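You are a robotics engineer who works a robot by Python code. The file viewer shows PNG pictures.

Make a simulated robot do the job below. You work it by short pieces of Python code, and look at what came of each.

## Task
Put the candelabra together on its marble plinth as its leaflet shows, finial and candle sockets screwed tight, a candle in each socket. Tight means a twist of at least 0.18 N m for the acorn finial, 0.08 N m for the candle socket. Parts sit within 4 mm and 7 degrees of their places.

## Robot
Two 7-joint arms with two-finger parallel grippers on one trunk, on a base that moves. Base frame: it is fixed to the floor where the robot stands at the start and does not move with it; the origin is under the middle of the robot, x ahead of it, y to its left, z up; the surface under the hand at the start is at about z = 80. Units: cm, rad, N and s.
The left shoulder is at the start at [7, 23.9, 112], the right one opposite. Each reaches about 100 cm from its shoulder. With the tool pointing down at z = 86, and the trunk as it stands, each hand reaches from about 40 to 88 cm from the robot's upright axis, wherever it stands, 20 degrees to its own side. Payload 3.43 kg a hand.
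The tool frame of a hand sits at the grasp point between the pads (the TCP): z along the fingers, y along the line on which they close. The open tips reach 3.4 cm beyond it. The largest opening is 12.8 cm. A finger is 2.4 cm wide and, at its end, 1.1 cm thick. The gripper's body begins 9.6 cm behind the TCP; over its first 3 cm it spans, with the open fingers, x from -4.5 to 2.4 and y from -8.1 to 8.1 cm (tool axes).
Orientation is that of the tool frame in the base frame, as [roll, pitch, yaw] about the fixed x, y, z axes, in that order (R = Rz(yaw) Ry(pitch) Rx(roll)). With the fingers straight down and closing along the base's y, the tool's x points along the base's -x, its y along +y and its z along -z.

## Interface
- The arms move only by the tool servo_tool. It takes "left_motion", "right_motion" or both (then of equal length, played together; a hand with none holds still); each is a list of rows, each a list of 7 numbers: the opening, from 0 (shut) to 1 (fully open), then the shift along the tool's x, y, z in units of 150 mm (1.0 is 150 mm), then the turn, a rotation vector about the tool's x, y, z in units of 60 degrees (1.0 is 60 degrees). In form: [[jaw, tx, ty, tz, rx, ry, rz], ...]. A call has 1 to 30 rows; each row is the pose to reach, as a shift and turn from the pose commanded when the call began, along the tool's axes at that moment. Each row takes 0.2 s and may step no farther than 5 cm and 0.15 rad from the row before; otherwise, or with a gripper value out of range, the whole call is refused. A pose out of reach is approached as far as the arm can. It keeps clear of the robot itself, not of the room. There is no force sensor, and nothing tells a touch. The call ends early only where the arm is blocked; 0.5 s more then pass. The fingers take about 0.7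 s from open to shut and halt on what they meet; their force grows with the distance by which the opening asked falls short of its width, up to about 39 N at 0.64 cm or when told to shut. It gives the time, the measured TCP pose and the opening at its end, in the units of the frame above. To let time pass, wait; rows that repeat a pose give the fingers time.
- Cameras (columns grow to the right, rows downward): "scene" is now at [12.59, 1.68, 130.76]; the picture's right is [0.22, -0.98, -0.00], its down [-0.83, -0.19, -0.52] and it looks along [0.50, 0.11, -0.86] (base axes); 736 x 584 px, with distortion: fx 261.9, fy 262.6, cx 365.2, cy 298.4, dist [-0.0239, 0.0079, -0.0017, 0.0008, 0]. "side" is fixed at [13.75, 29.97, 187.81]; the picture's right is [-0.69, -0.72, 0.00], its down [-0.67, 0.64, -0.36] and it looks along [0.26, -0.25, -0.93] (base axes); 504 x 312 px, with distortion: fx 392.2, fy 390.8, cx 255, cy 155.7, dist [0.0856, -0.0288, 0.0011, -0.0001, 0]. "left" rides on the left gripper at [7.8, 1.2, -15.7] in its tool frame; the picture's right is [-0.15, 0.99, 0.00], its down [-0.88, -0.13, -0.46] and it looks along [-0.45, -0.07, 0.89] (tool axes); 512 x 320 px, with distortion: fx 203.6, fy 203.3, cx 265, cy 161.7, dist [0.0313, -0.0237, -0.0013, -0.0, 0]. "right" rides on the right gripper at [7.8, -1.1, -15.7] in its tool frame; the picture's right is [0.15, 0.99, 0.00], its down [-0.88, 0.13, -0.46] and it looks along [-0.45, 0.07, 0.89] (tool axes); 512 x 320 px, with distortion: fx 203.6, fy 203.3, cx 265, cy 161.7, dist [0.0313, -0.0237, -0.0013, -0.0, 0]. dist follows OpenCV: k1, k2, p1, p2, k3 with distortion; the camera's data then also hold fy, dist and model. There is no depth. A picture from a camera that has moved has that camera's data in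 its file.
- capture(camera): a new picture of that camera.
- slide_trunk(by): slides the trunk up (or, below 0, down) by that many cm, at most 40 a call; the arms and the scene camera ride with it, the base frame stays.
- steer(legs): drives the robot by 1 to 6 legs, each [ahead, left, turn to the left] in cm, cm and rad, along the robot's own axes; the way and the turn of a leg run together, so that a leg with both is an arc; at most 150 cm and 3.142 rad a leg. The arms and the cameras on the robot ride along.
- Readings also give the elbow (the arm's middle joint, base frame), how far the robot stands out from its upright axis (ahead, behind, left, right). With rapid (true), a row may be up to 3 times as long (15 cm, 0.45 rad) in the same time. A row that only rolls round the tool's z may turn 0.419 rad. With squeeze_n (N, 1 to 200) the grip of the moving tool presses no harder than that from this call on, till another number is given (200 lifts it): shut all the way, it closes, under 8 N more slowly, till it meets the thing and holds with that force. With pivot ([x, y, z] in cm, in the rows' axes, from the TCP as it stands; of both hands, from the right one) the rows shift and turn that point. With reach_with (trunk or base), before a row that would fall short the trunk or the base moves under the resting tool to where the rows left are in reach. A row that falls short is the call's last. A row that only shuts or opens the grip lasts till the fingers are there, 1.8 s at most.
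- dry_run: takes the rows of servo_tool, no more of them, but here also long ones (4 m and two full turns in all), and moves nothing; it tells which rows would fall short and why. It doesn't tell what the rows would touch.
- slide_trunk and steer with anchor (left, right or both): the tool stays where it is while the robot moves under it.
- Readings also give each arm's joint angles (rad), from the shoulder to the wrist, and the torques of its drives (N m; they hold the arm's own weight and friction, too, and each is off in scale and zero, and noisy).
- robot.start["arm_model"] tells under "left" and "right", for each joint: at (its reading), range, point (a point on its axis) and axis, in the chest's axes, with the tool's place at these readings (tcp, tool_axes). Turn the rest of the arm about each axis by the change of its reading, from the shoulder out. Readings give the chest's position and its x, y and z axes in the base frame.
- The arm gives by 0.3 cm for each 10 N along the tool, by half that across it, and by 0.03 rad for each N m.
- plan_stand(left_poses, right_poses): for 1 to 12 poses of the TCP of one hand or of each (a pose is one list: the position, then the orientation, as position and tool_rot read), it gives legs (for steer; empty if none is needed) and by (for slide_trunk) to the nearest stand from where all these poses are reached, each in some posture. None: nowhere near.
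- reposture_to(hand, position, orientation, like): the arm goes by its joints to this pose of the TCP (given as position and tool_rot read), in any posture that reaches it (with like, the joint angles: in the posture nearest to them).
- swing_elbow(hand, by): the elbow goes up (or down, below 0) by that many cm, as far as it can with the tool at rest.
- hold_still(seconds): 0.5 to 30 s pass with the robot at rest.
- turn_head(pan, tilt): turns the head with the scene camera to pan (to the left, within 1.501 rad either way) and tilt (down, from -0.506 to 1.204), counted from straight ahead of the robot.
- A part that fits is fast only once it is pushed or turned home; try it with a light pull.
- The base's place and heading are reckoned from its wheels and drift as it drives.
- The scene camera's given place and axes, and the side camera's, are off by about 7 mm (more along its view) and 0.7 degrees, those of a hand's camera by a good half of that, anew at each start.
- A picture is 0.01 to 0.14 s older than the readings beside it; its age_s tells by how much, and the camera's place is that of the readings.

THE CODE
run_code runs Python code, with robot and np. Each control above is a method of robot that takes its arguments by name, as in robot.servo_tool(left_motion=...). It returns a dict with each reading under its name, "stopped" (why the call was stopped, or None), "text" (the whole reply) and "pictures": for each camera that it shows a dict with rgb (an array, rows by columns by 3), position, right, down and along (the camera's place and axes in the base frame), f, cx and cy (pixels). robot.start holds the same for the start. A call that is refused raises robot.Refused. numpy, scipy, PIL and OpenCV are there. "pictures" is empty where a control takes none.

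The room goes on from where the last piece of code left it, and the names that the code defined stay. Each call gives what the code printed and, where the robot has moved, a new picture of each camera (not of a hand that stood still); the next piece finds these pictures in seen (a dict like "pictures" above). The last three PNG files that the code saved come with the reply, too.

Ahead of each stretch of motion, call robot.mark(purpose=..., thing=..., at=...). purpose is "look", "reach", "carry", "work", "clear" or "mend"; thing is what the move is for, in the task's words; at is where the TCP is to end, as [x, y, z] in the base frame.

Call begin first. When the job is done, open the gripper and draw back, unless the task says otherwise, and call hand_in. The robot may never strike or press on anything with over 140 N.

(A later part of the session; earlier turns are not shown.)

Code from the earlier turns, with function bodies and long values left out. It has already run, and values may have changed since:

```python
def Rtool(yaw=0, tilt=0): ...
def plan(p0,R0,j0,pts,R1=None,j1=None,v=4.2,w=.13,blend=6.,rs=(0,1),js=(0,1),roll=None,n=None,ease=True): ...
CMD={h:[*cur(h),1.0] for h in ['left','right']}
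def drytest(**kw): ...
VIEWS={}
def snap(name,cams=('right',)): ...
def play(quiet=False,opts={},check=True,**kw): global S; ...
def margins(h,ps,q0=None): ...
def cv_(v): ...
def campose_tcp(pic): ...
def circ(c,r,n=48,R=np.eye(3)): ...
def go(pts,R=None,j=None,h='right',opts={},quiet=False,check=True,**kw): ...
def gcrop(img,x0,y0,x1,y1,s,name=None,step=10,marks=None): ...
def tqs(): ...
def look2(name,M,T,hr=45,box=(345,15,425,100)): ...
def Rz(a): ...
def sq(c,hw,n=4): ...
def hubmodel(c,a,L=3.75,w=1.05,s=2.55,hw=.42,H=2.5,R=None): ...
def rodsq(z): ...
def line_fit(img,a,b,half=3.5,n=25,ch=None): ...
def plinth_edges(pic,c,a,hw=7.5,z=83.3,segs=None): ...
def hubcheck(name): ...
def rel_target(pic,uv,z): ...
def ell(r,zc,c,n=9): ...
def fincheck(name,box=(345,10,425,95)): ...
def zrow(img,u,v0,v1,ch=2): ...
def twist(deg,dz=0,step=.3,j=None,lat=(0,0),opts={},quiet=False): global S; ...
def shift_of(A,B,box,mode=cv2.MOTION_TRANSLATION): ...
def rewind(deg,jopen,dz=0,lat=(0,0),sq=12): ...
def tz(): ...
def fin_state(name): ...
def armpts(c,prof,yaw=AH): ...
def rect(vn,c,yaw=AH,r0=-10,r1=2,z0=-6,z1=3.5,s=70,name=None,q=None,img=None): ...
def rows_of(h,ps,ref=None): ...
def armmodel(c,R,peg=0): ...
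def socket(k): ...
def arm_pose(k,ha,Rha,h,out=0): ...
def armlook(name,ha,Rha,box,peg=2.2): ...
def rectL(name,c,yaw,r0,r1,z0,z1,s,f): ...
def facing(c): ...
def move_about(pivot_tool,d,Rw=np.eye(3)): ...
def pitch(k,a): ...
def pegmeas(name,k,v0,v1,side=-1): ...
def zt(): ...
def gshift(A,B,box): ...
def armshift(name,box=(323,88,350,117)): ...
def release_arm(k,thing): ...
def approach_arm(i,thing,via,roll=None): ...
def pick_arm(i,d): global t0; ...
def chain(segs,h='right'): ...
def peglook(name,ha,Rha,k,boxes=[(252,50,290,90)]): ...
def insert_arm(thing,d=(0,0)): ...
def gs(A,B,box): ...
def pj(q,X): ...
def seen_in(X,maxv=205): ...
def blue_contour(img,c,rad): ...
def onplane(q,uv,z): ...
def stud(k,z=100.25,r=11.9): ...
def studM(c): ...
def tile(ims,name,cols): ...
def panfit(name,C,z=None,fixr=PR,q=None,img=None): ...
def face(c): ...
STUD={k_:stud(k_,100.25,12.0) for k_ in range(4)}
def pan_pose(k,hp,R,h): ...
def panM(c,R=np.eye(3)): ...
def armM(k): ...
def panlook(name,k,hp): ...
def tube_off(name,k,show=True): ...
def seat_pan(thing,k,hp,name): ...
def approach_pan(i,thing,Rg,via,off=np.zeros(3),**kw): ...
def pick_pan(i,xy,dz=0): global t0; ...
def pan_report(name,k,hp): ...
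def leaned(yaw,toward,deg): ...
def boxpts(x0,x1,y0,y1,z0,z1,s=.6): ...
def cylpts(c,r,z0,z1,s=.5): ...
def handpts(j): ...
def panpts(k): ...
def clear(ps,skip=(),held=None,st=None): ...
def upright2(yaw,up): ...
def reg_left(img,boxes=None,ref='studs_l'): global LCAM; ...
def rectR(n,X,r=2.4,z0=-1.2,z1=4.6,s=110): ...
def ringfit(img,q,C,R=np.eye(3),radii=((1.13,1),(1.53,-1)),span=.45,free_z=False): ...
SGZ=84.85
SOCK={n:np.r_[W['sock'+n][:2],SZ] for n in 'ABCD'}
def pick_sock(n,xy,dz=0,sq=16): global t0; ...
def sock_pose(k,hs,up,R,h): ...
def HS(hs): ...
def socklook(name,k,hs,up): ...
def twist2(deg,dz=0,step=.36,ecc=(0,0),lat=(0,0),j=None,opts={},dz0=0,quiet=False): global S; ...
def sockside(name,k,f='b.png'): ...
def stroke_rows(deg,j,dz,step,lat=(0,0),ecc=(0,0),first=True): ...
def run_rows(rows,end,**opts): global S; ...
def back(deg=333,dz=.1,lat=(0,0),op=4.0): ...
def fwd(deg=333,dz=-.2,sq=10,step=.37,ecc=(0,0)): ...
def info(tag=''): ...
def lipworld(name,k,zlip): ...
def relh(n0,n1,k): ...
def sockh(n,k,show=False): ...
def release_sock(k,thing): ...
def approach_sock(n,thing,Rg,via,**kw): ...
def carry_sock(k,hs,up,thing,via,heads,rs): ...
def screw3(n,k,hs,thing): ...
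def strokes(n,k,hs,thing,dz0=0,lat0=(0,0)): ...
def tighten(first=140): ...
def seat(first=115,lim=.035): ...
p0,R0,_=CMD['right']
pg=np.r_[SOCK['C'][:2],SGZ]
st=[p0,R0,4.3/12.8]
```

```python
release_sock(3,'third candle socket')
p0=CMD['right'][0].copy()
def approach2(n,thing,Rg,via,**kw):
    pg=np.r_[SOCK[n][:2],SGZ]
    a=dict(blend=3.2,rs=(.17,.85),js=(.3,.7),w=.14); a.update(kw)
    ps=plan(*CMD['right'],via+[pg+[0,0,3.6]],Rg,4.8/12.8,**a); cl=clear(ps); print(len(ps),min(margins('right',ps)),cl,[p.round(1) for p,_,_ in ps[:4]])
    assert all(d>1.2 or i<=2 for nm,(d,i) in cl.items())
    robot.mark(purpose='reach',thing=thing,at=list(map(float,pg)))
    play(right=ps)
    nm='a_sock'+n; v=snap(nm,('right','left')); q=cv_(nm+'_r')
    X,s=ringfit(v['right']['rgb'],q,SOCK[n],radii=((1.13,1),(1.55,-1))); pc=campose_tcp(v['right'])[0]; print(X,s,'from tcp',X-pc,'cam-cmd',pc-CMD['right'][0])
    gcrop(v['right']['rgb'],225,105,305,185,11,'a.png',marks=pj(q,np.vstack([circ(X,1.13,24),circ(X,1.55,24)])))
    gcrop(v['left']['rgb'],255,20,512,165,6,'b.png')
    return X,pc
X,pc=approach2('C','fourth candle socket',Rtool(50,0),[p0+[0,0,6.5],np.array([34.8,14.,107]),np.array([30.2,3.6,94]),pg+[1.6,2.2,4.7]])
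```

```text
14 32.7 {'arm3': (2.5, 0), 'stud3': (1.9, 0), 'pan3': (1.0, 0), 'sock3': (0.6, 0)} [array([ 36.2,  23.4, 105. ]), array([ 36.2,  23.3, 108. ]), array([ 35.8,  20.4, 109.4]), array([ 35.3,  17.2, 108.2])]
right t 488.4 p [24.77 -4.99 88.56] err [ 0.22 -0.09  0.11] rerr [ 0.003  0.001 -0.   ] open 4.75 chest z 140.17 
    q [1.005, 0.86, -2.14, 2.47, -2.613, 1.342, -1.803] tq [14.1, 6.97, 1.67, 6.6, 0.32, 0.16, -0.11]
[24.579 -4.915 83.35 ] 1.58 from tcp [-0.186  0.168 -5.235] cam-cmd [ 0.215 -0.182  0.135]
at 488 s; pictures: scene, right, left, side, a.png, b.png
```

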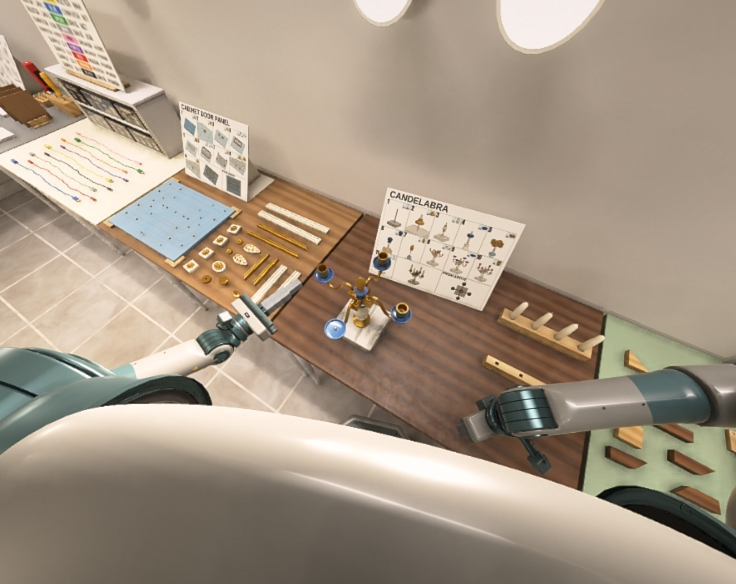

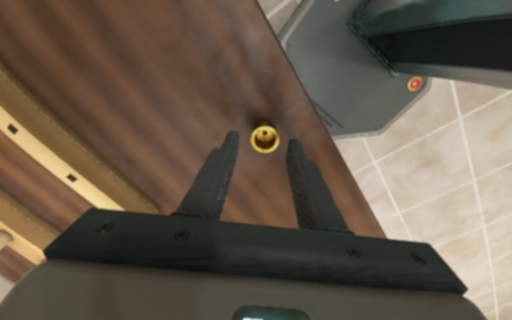

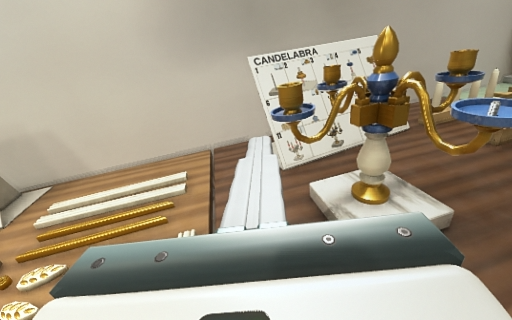

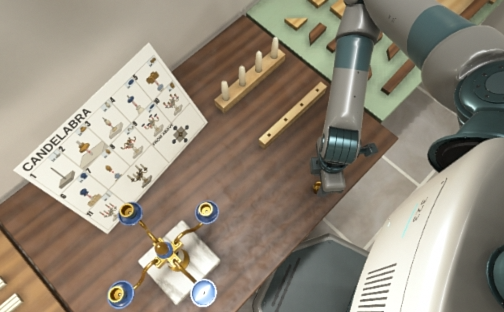

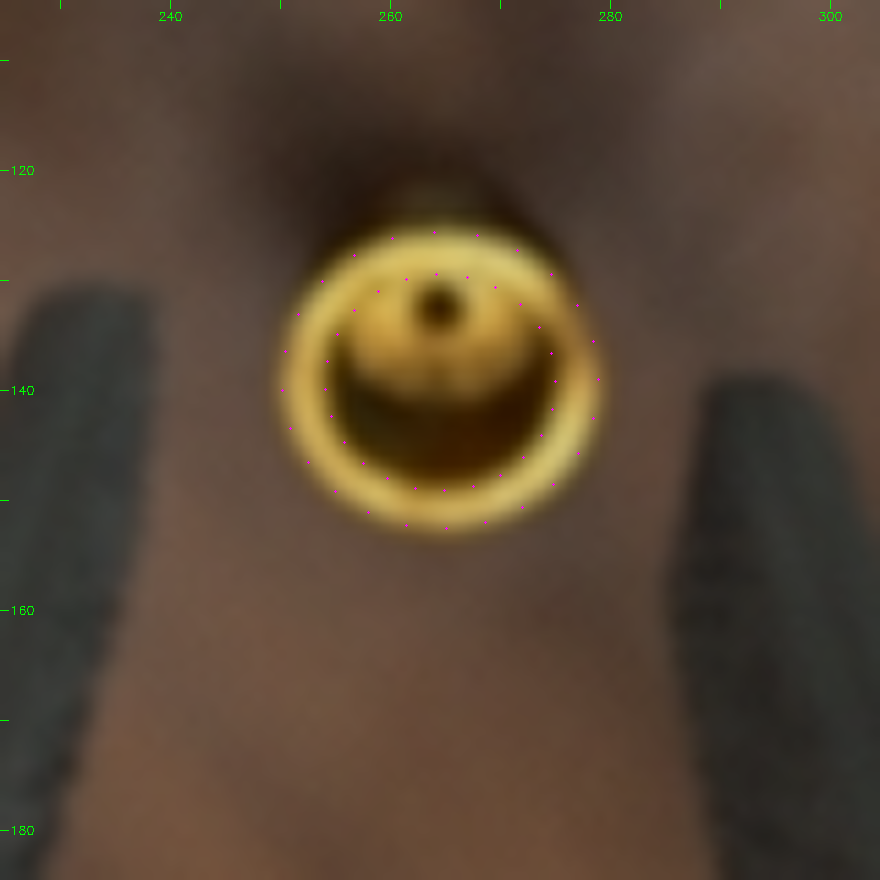

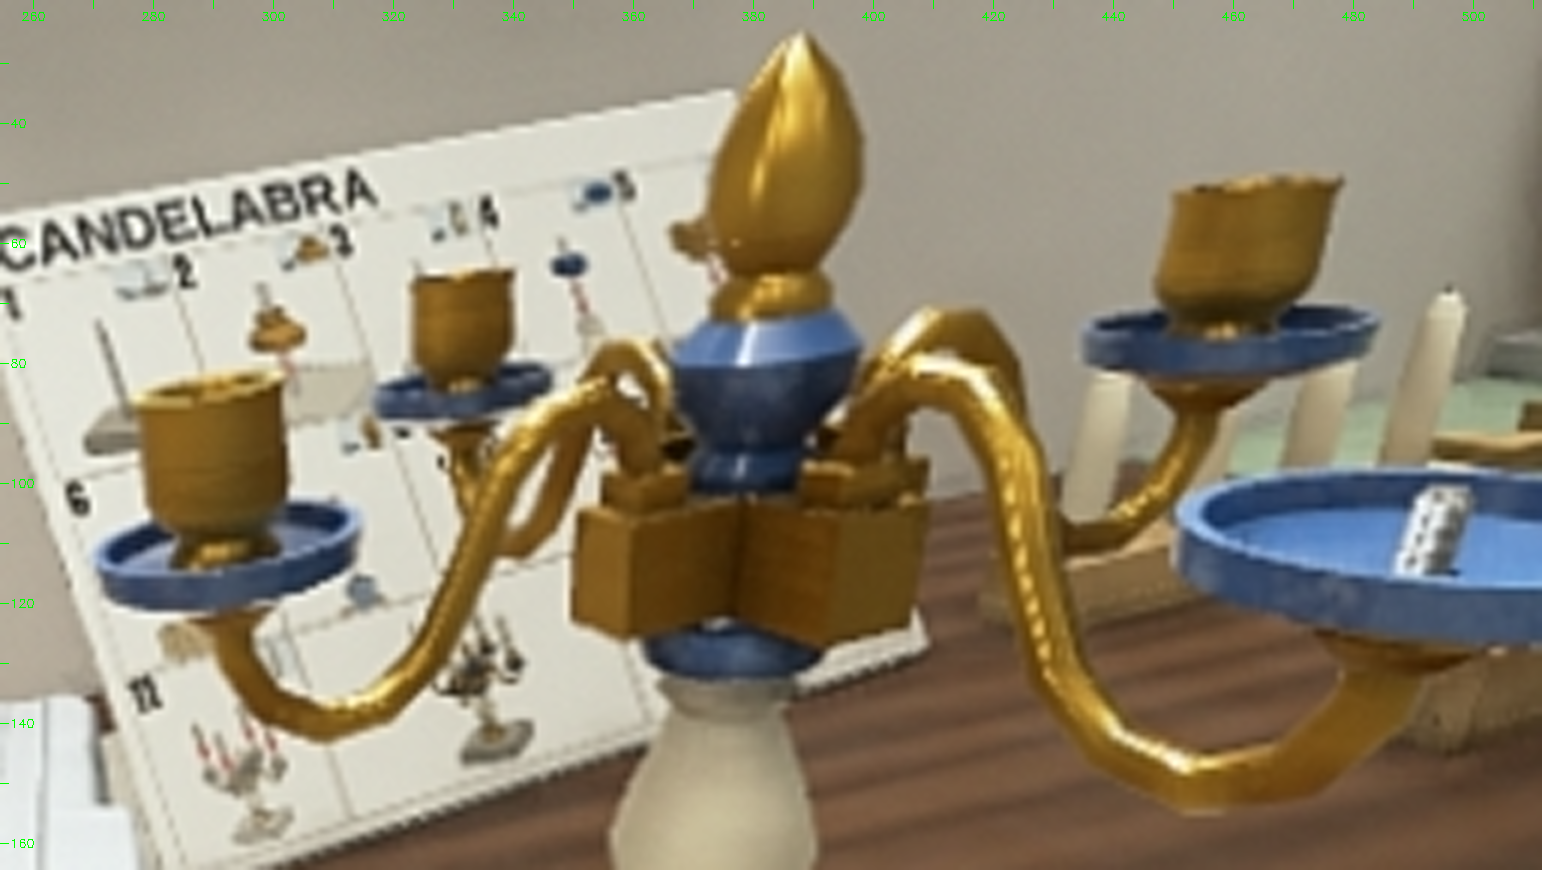

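```python
hs,up=pick_sock('C',(24.52,-4.87),0); info('gripped')
p0=CMD['right'][0].copy()
via=[p0+[0,.3,3.6],np.array([24.4,9,97.]),np.array([24.1,22,107.5]),np.array([23.9,31.6,108.3])]
for hd in (140,134,128,122,116):
    Rg=upright2(hd,up); ph=sock_pose(2,hs,up,Rg,.35)
    ps=chain([(via+[ph+[0,-.6,2.2]],Rg,None,dict(blend=4,rs=(.12,.85),w=.14)),([ph+[0,0,.8],ph],None,None,dict(v=.8,blend=.5,ease=False))])
    print(hd,min(margins('right',ps)),clear(ps,held=HS(hs)),drytest(right=ps+[(ph-[0,0,2],Rg@Rz(-3),0)])[:80], '|', drytest(right=ps[::2]+[(ph-[0,0,1.3],Rg@Rz(a),0) for a in range(0,334,37)])[:120])
```

```text
right t 492.0 p [24.5  -4.88 84.95] err [-0.02 -0.01  0.1 ] rerr [-0.001  0.002 -0.002] open 2.83 chest z 140.17 
    q [0.948, 0.831, -2.147, 2.375, -2.658, 1.293, -1.81] tq [13.36, 5.35, 2.61, 6.61, 0.43, 0.1, -0.03]
[ 0.5  0.1 -0.9]
lip in hand [0.05  0.004 1.578] 1.43 [ 0.001 -0.    -1.   ]
gripped t 492.0 p [24.5  -4.88 84.95] err [-0.02 -0.01  0.1 ] open 2.83 q7 -1.81 F [ 0.5  0.1 -0.9] tz (-0.03, -0.0021)
140 31.9 {'arm2': (2.3, 19), 'stud2': (0.5, 19), 'pan2': (0.7, 19)} right hand would fall short: row 15, 16, 17, 18, 19, 20, 21 (row 15: joint 7 at  | right hand would fall short: row 8, 9, 10, 11, 12 (row 8: joint 7 at its end (1 is at the shoulder); short by 2.1 cm and
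134 31.9 {'arm2': (2.3, 18), 'stud2': (0.5, 18), 'pan2': (0.7, 18)} right hand would fall short: row 15, 16, 17, 18, 19, 20 (row 15: joint 7 at its  | right hand would fall short: row 8, 9, 10, 11 (row 8: joint 7 at its end (1 is at the shoulder); short by 1.4 cm and 0.0
128 31.9 {'arm2': (2.3, 17), 'stud2': (0.5, 17), 'pan2': (0.7, 17)} every row is in reach | every row is in reach
122 31.9 {'arm2': (2.3, 17), 'stud2': (0.5, 17), 'pan2': (0.7, 17)} every row is in reach | every row is in reach
116 31.8 {'arm2': (2.3, 16), 'stud2': (0.6, 16), 'pan2': (0.7, 16)} every row is in reach | every row is in reach
at 492 s; pictures: scene, right, side, a.png
```

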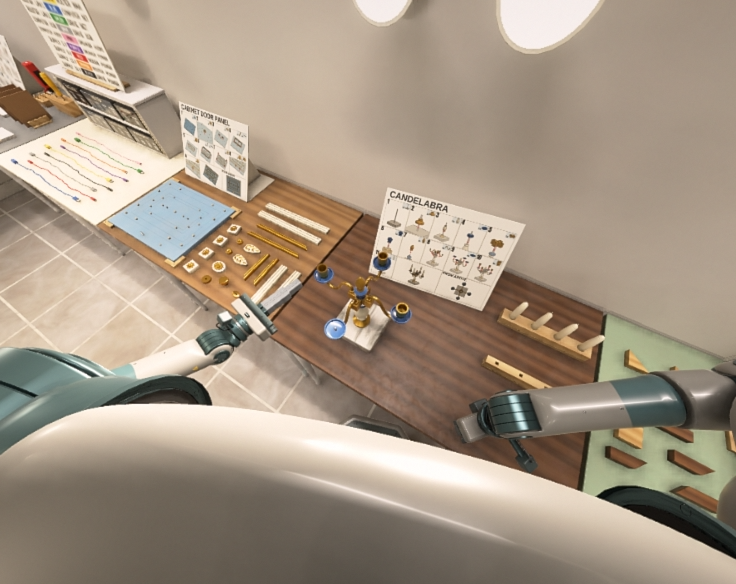

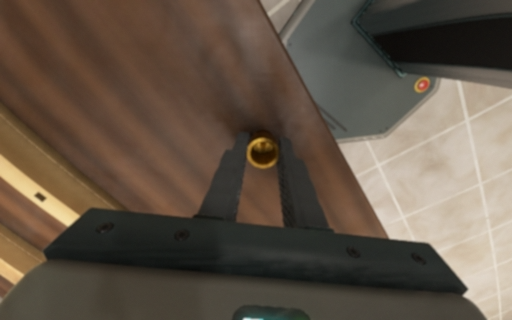

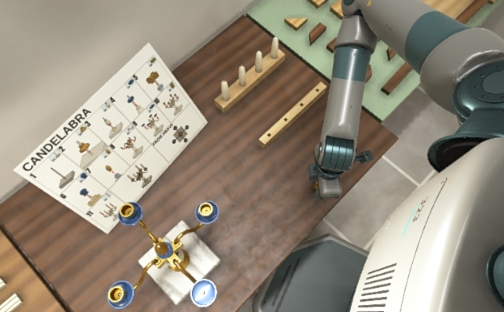

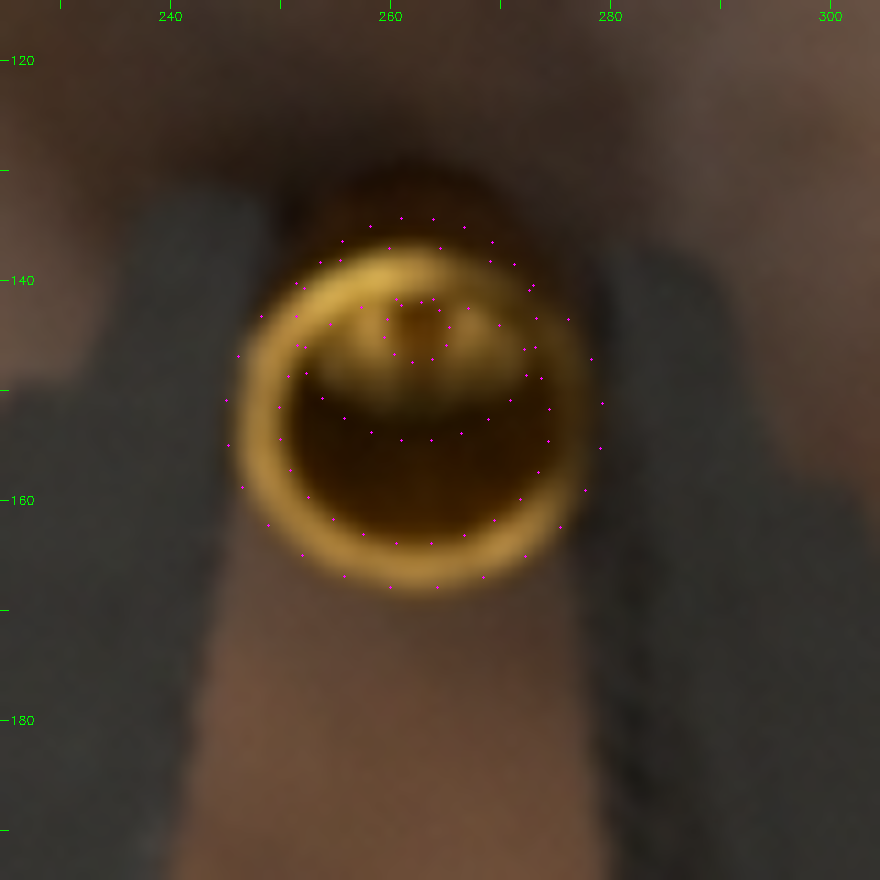

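```python
via=[p0+[.2,.5,3.4],np.array([26.6,9.5,96.]),np.array([25.4,22,106.5]),np.array([24.1,31.6,108.3])]
carry_sock(2,hs,up,'fourth candle socket',via,[128,126,124,122],(.12,.85))
t0=tqs(); v=socklook('o_sockC',2,hs,up)
```

```text
128 18 33.0 {'arm2': (2.3, 17), 'stud2': (0.5, 17), 'pan2': (0.7, 17)} every row is in reach
right t 496.4 p [ 23.65  34.86 105.55] err [-0.19 -0.19 -0.03] rerr [ 0.002 -0.001 -0.001] open 2.83 chest z 139.99 
    q [1.508, -0.108, -1.82, 1.929, -1.723, 1.365, -2.96] tq [24.59, -0.97, 8.23, 0.4, 0.38, 0.12, -0.08]
[0.69 0.05]
lip in hand [0.041 0.086 1.578] 0.84 foot - stud (cam) [-0.083 -0.297  0.337] (tcp) [-0.253 -0.224  0.322] rg [-0.85 -0.52  0.  ]
pan centre - stud [-0.036 -0.115] 0.011 25 foot - pan [-0.047 -0.182]
tube [ 0.09  0.07  0.08  0.07  0.06  0.06  0.05  0.03 -0.    0.01  0.03  0.01  0.01 -0.   -0.   -0.01  0.02] tangential off 0.311 tg [ 0.03 -1.    0.  ]
at 496 s; pictures: scene, right, left, side, a.png, b.png
```

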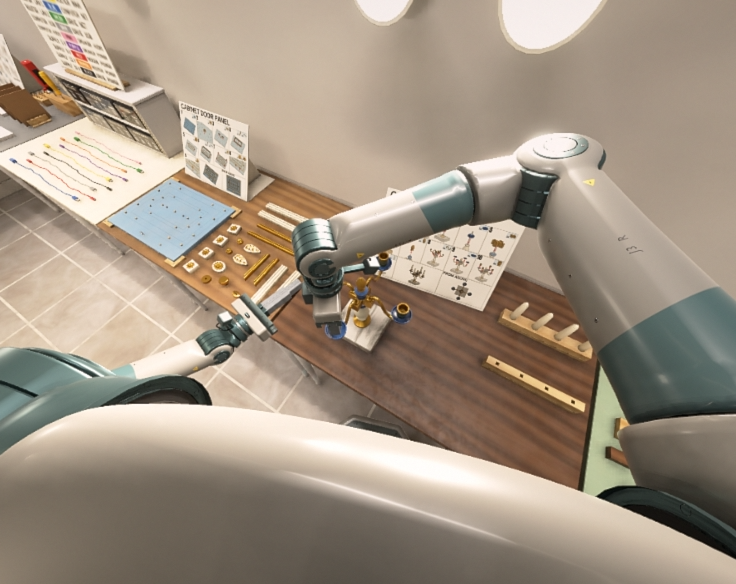

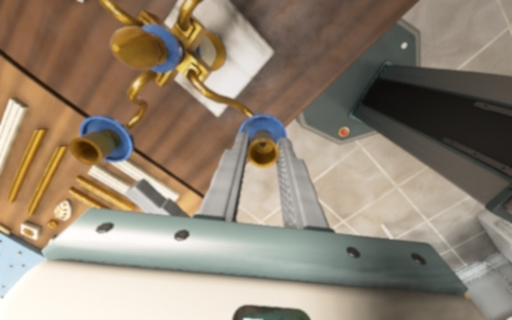

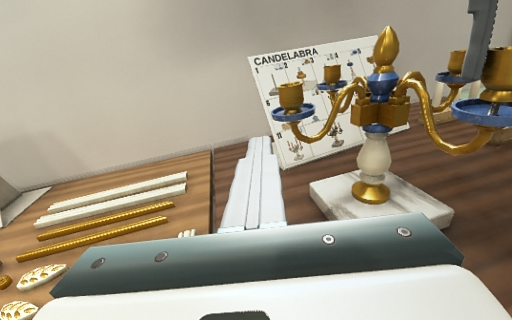

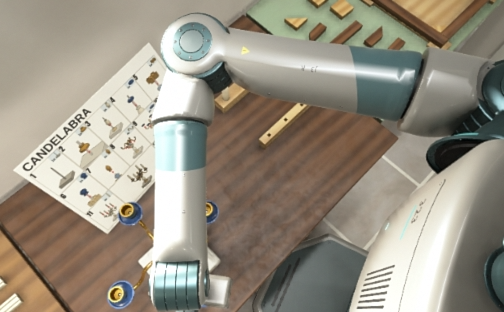

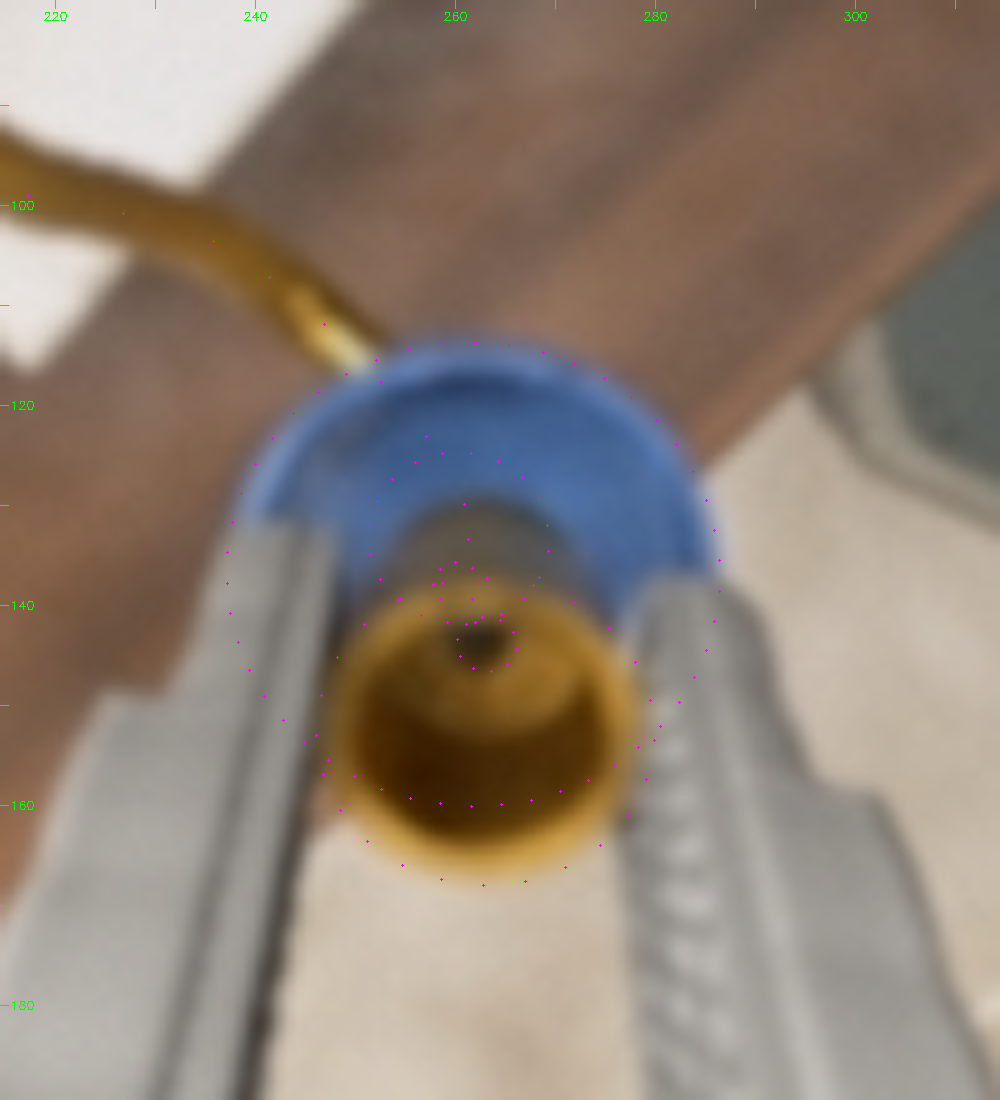

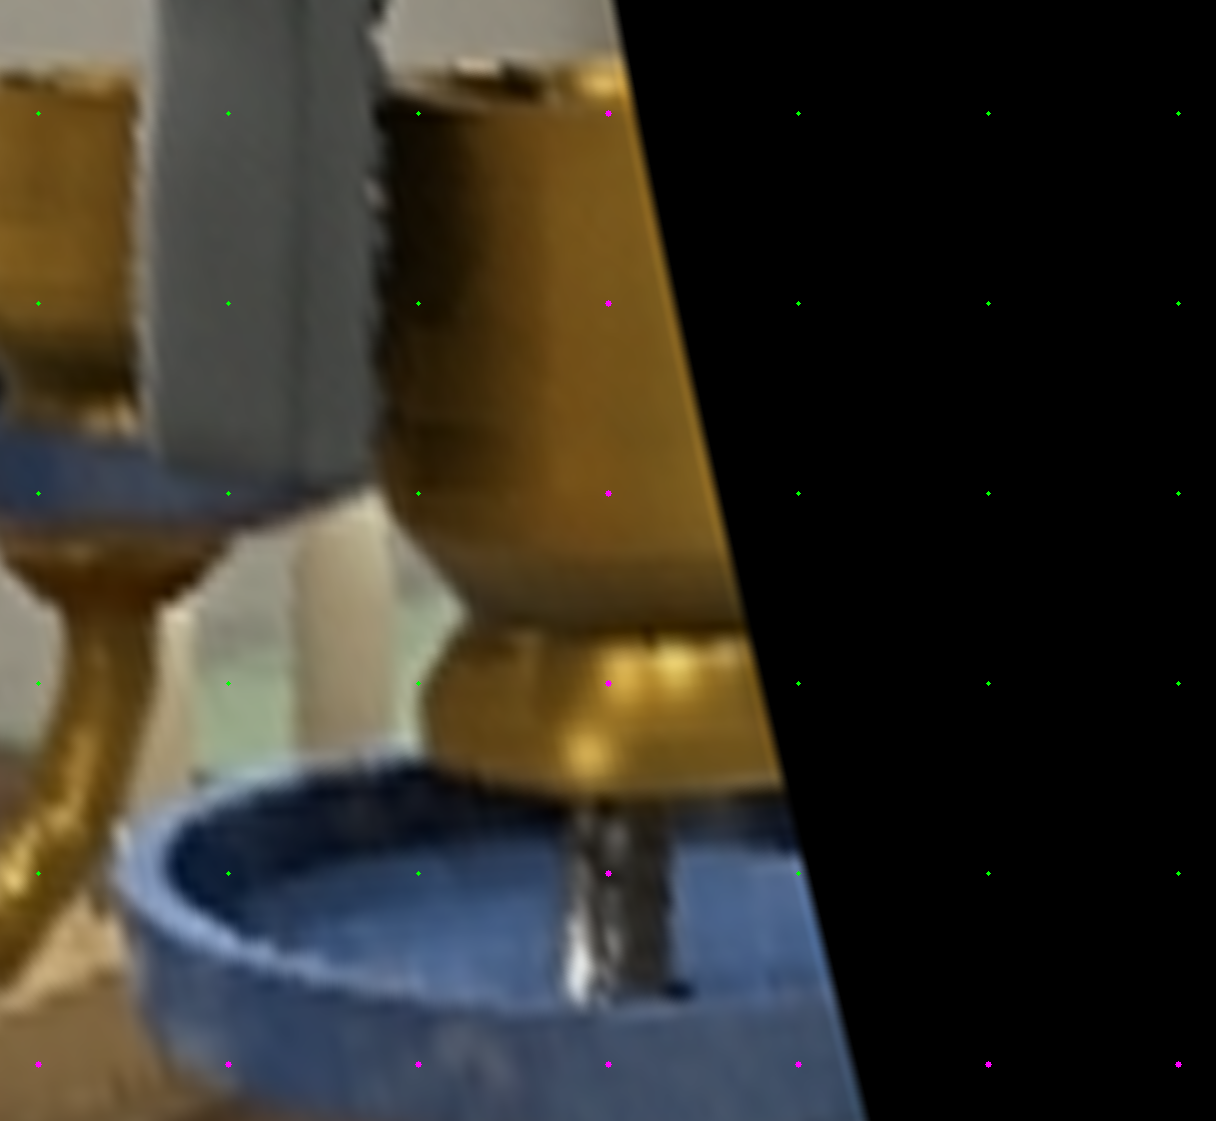

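```python
p0=CMD['right'][0].copy(); dx,dy=-.03,.14
go([p0+[dx,dy,-.0],p0+[dx,dy,-.05],p0+[dx,dy,-.65]],n=4,ease=False,blend=.03,quiet=True); info('low')
v=socklook('o_sockC2',2,hs,up)
```

```text
low t 497.6 p [ 23.81  35.24 104.9 ] err [ 0.    0.05 -0.03] open 2.83 q7 -2.967 F [-0.4 -0.4  1.4] tz (-0.11, -0.0014)
[0.62 0.08]
lip in hand [0.042 0.079 1.578] 0.88 foot - stud (cam) [-0.216  0.051 -0.159] (tcp) [-0.095  0.154 -0.328] rg [-0.85 -0.52  0.  ]
pan centre - stud [-0.191 -0.022] 0.009 27 foot - pan [-0.026  0.073]
tube [-0.03 -0.04 -0.03 -0.06 -0.06 -0.07 -0.07 -0.08 -0.1  -0.11 -0.08 -0.09 -0.08 -0.07 -0.1  -0.11 -0.1   0.22] tangential off 0.052 tg [ 0.03 -1.    0.  ]
at 498 s; pictures: scene, right, side, a.png, b.png
```

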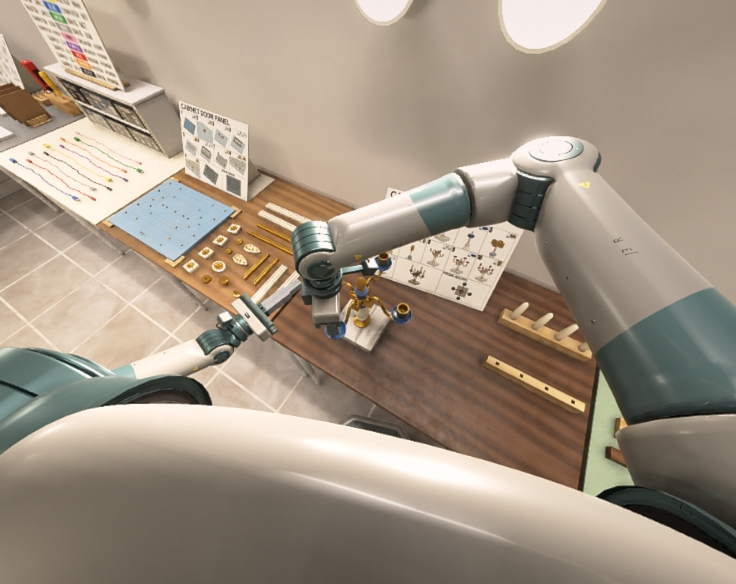

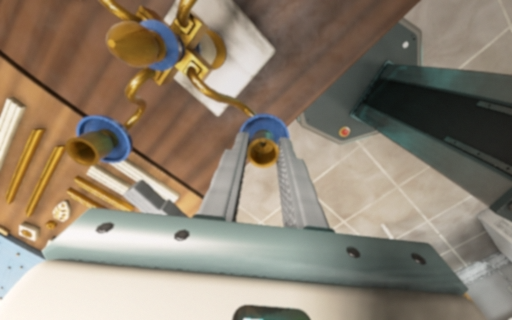

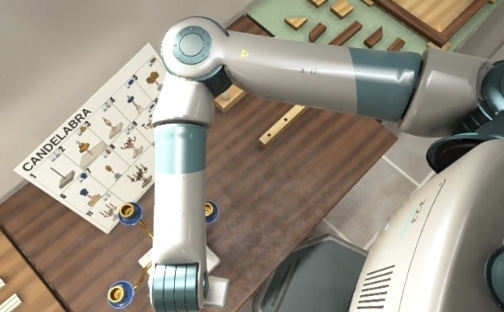

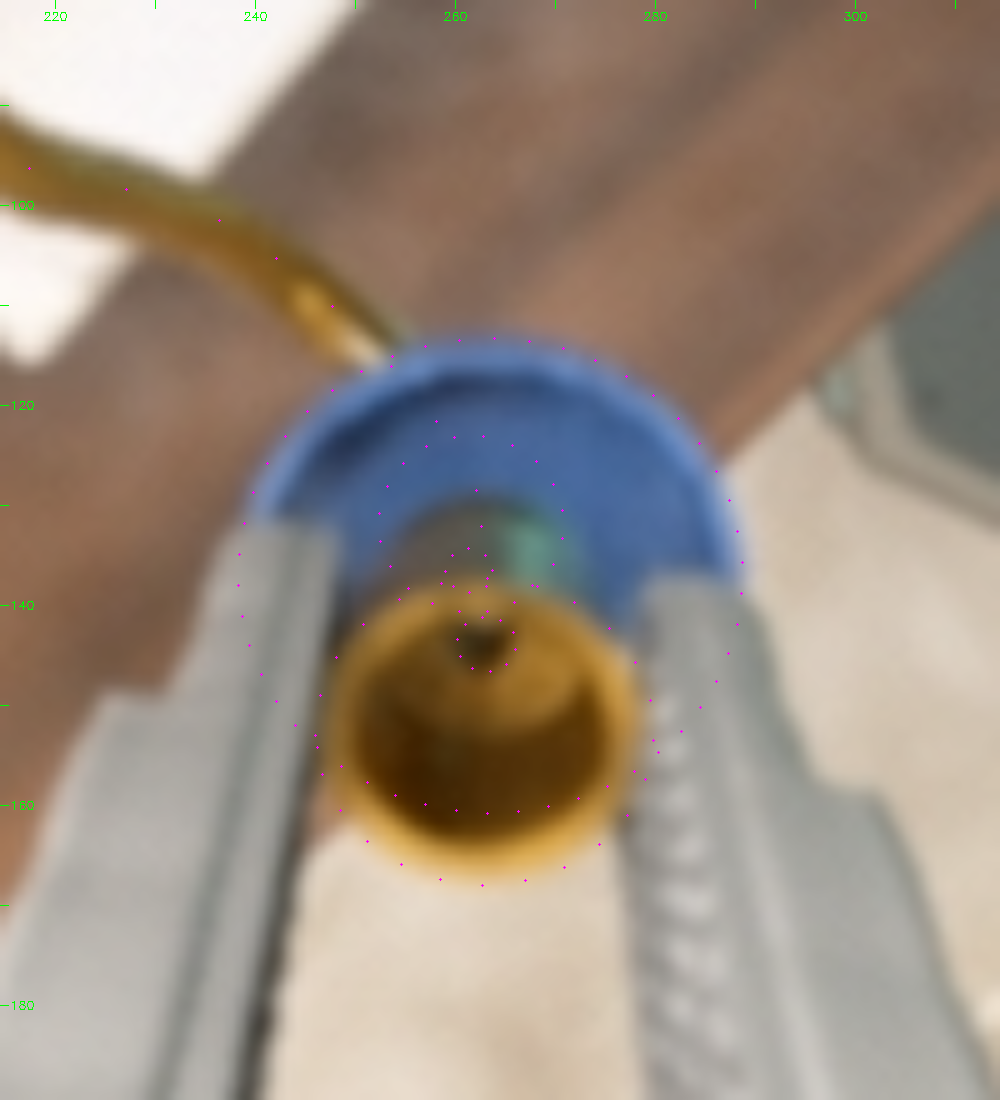

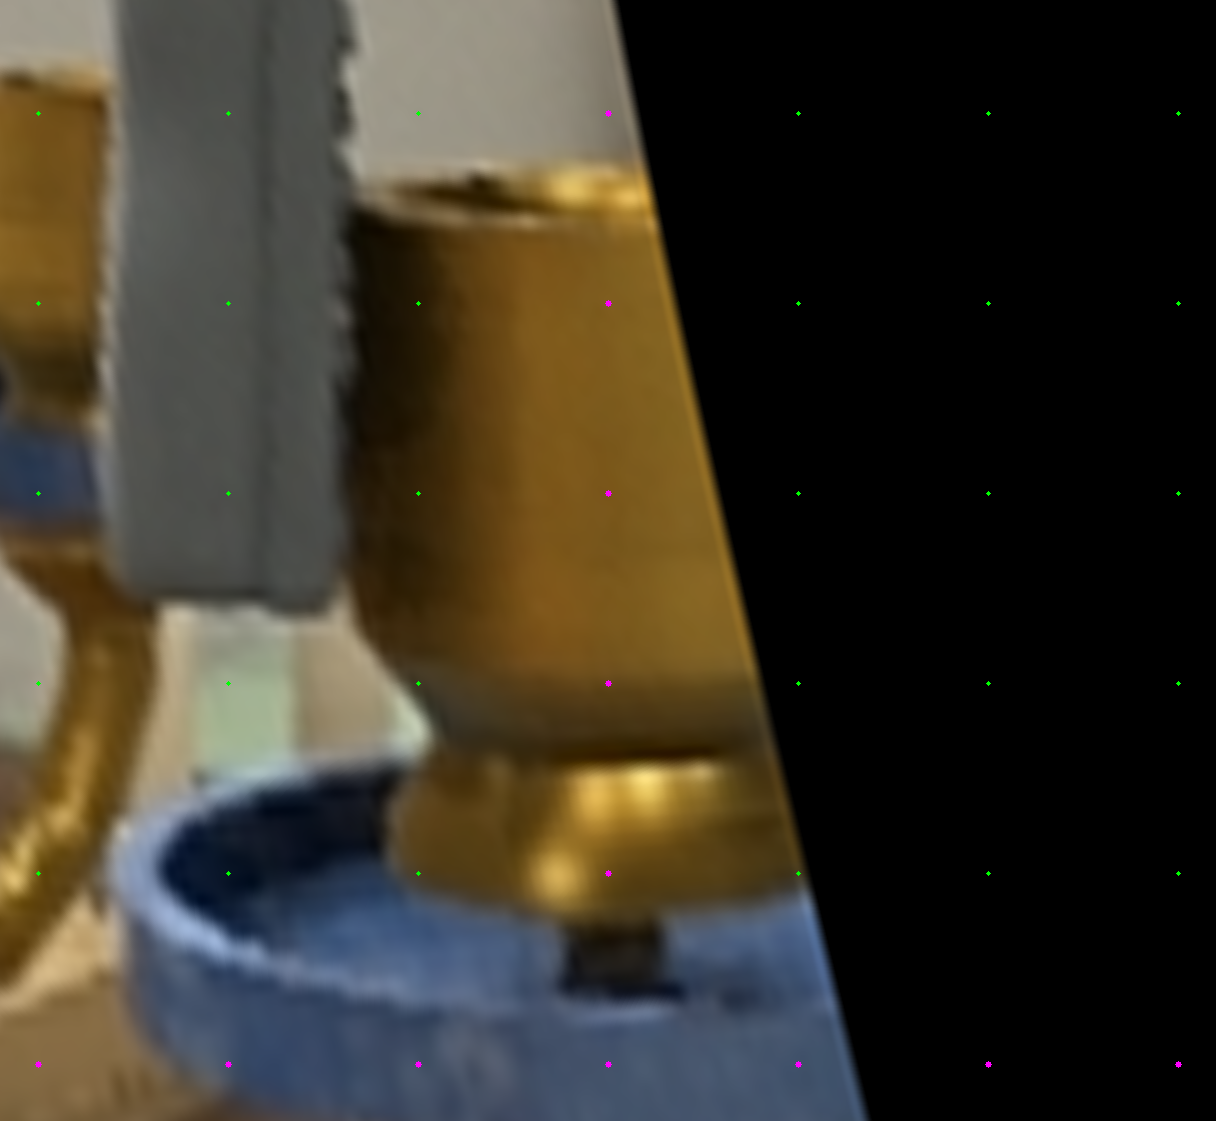

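```python
p0=CMD['right'][0].copy()
go([p0+[-.01,-.04,-.55]],n=2,ease=False,quiet=True); info('low')
v=socklook('o_sockC3',2,hs,up)
```

```text
low t 498.4 p [ 23.6   35.23 104.37] err [-0.2   0.08 -0.01] open 2.83 q7 -2.964 F [-0.9 -0.4  5. ] tz (-0.09, -0.0014)
[0.41 0.12]
lip in hand [0.016 0.085 1.578] 0.92 foot - stud (cam) [-0.109  0.142 -0.663] (tcp) [-0.303  0.173 -0.858] rg [-0.85 -0.52  0.  ]
pan centre - stud [-0.035  0.071] 0.012 24 foot - pan [-0.074  0.071]
tube [-0.05 -0.05 -0.05 -0.06 -0.05 -0.06 -0.07 -0.08 -0.1  -0.1  -0.1  -0.11 -0.12 -0.12 -0.15 -0.19  0.06] tangential off -0.007 tg [ 0.03 -1.    0.  ]
at 498 s; pictures: scene, right, left, side, a.png, b.png
```

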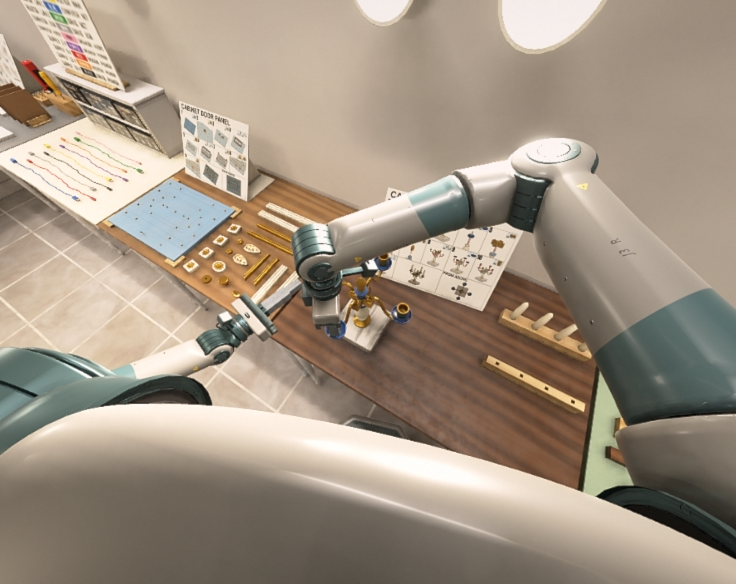

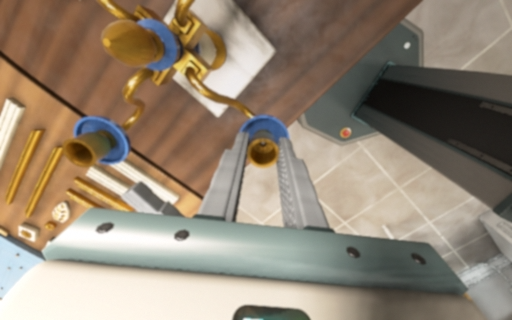

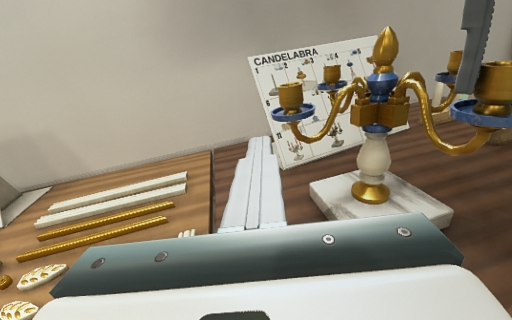

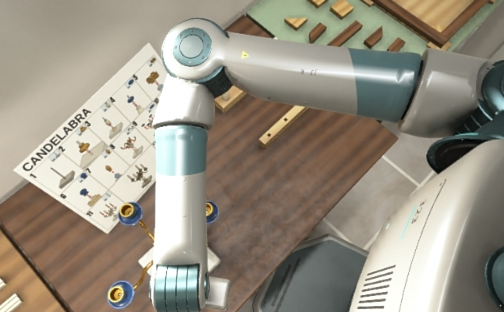

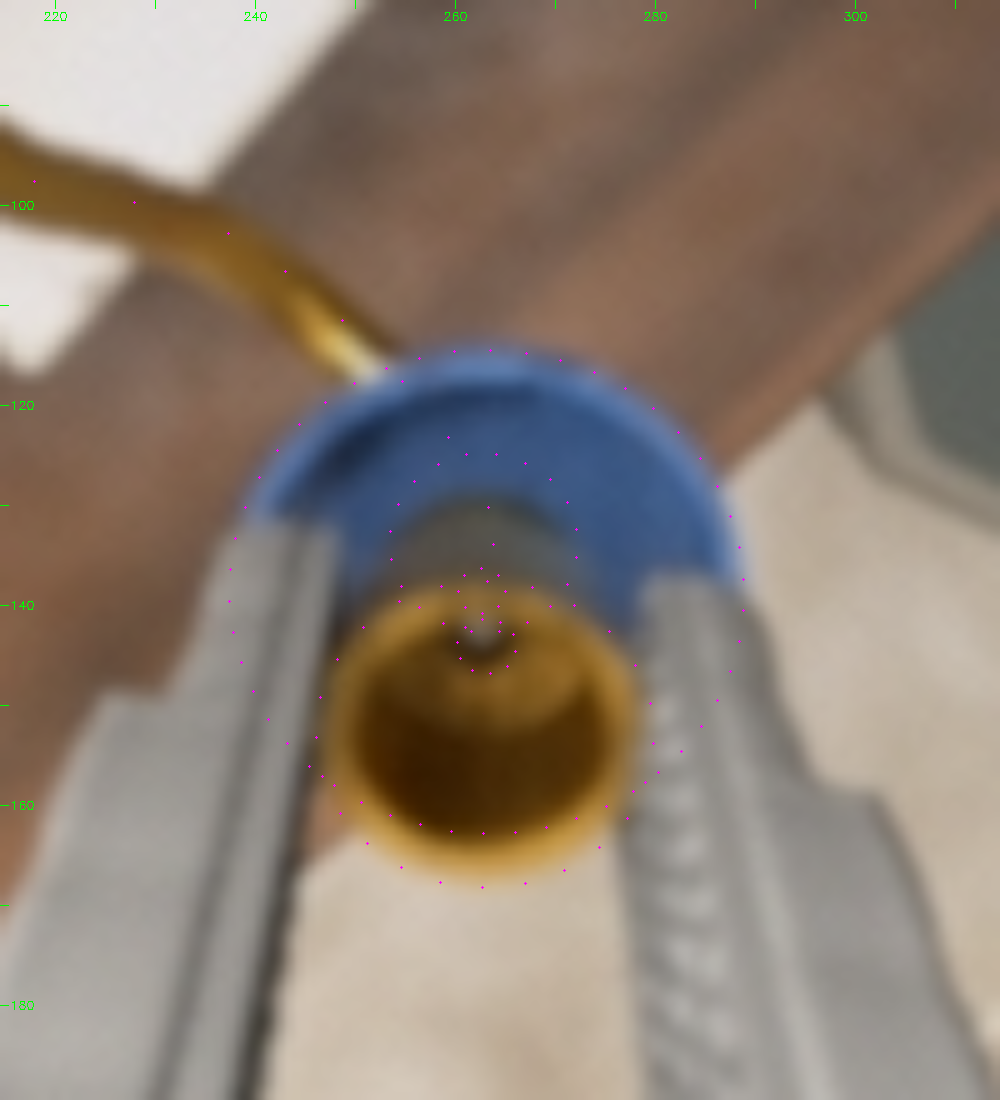

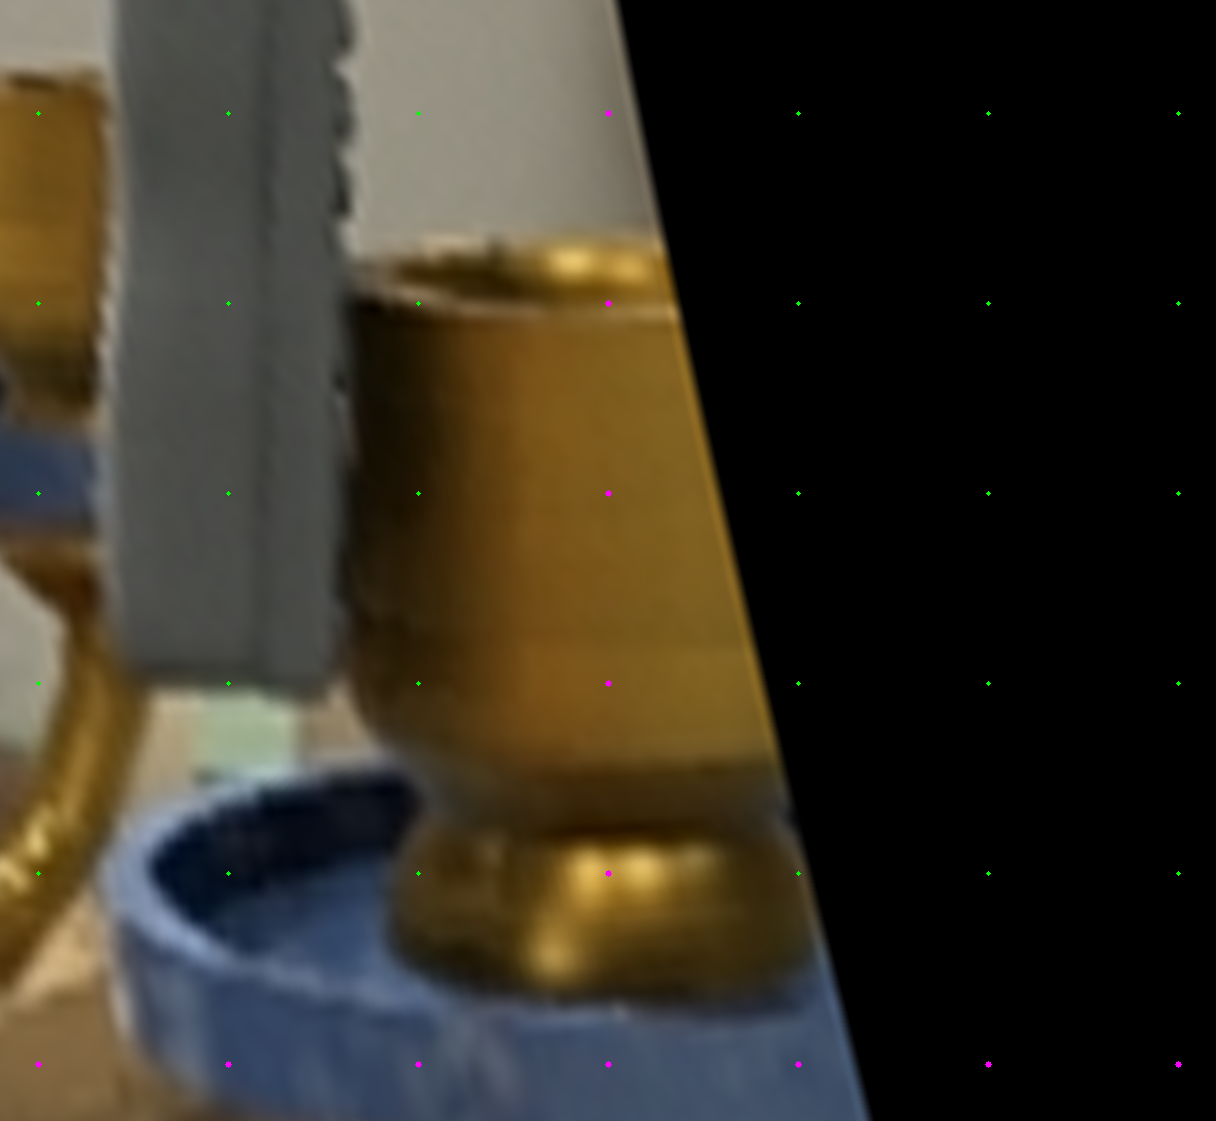

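```python
strokes('C',2,np.array([0.03,0.02,1.62]),'fourth candle socket',0.0,(0.0,-0.05))
print(CMD['right'][0])
```

```text
[ 0.921  4.362 -0.404]
fwd1 t 502.2 p [ 23.67  34.92 104.31] err [-0.11 -0.18  0.05] open 2.83 q7 2.737 F [-2.8  2.1  1.2] tz (-0.1, -0.0007)
  height [ 0.881  4.283 -0.375] lip [-0.24  0.11] 1.23
fwd2 t 511.2 p [ 23.95  34.97 104.17] err [ 0.15 -0.1   0.  ] open 2.76 q7 2.737 F [ 3.2  1.5 -1.8] tz (0.01, 0.0013)
  height [ 0.786  4.21  -0.395] lip [-0.12  0.11] 1.27
fwd3 t 520.2 p [ 23.8   35.11 104.01] err [-0.    0.04 -0.07] open 2.79 q7 2.735 F [-0.4  1.6  1.3] tz (-0.02, -0.0017)
  height [ 0.694  4.122 -0.398] lip [-0.11  0.09] 1.24
[ 23.801  35.066 104.178]
at 524 s; pictures: scene, right, left, side, b.png
```

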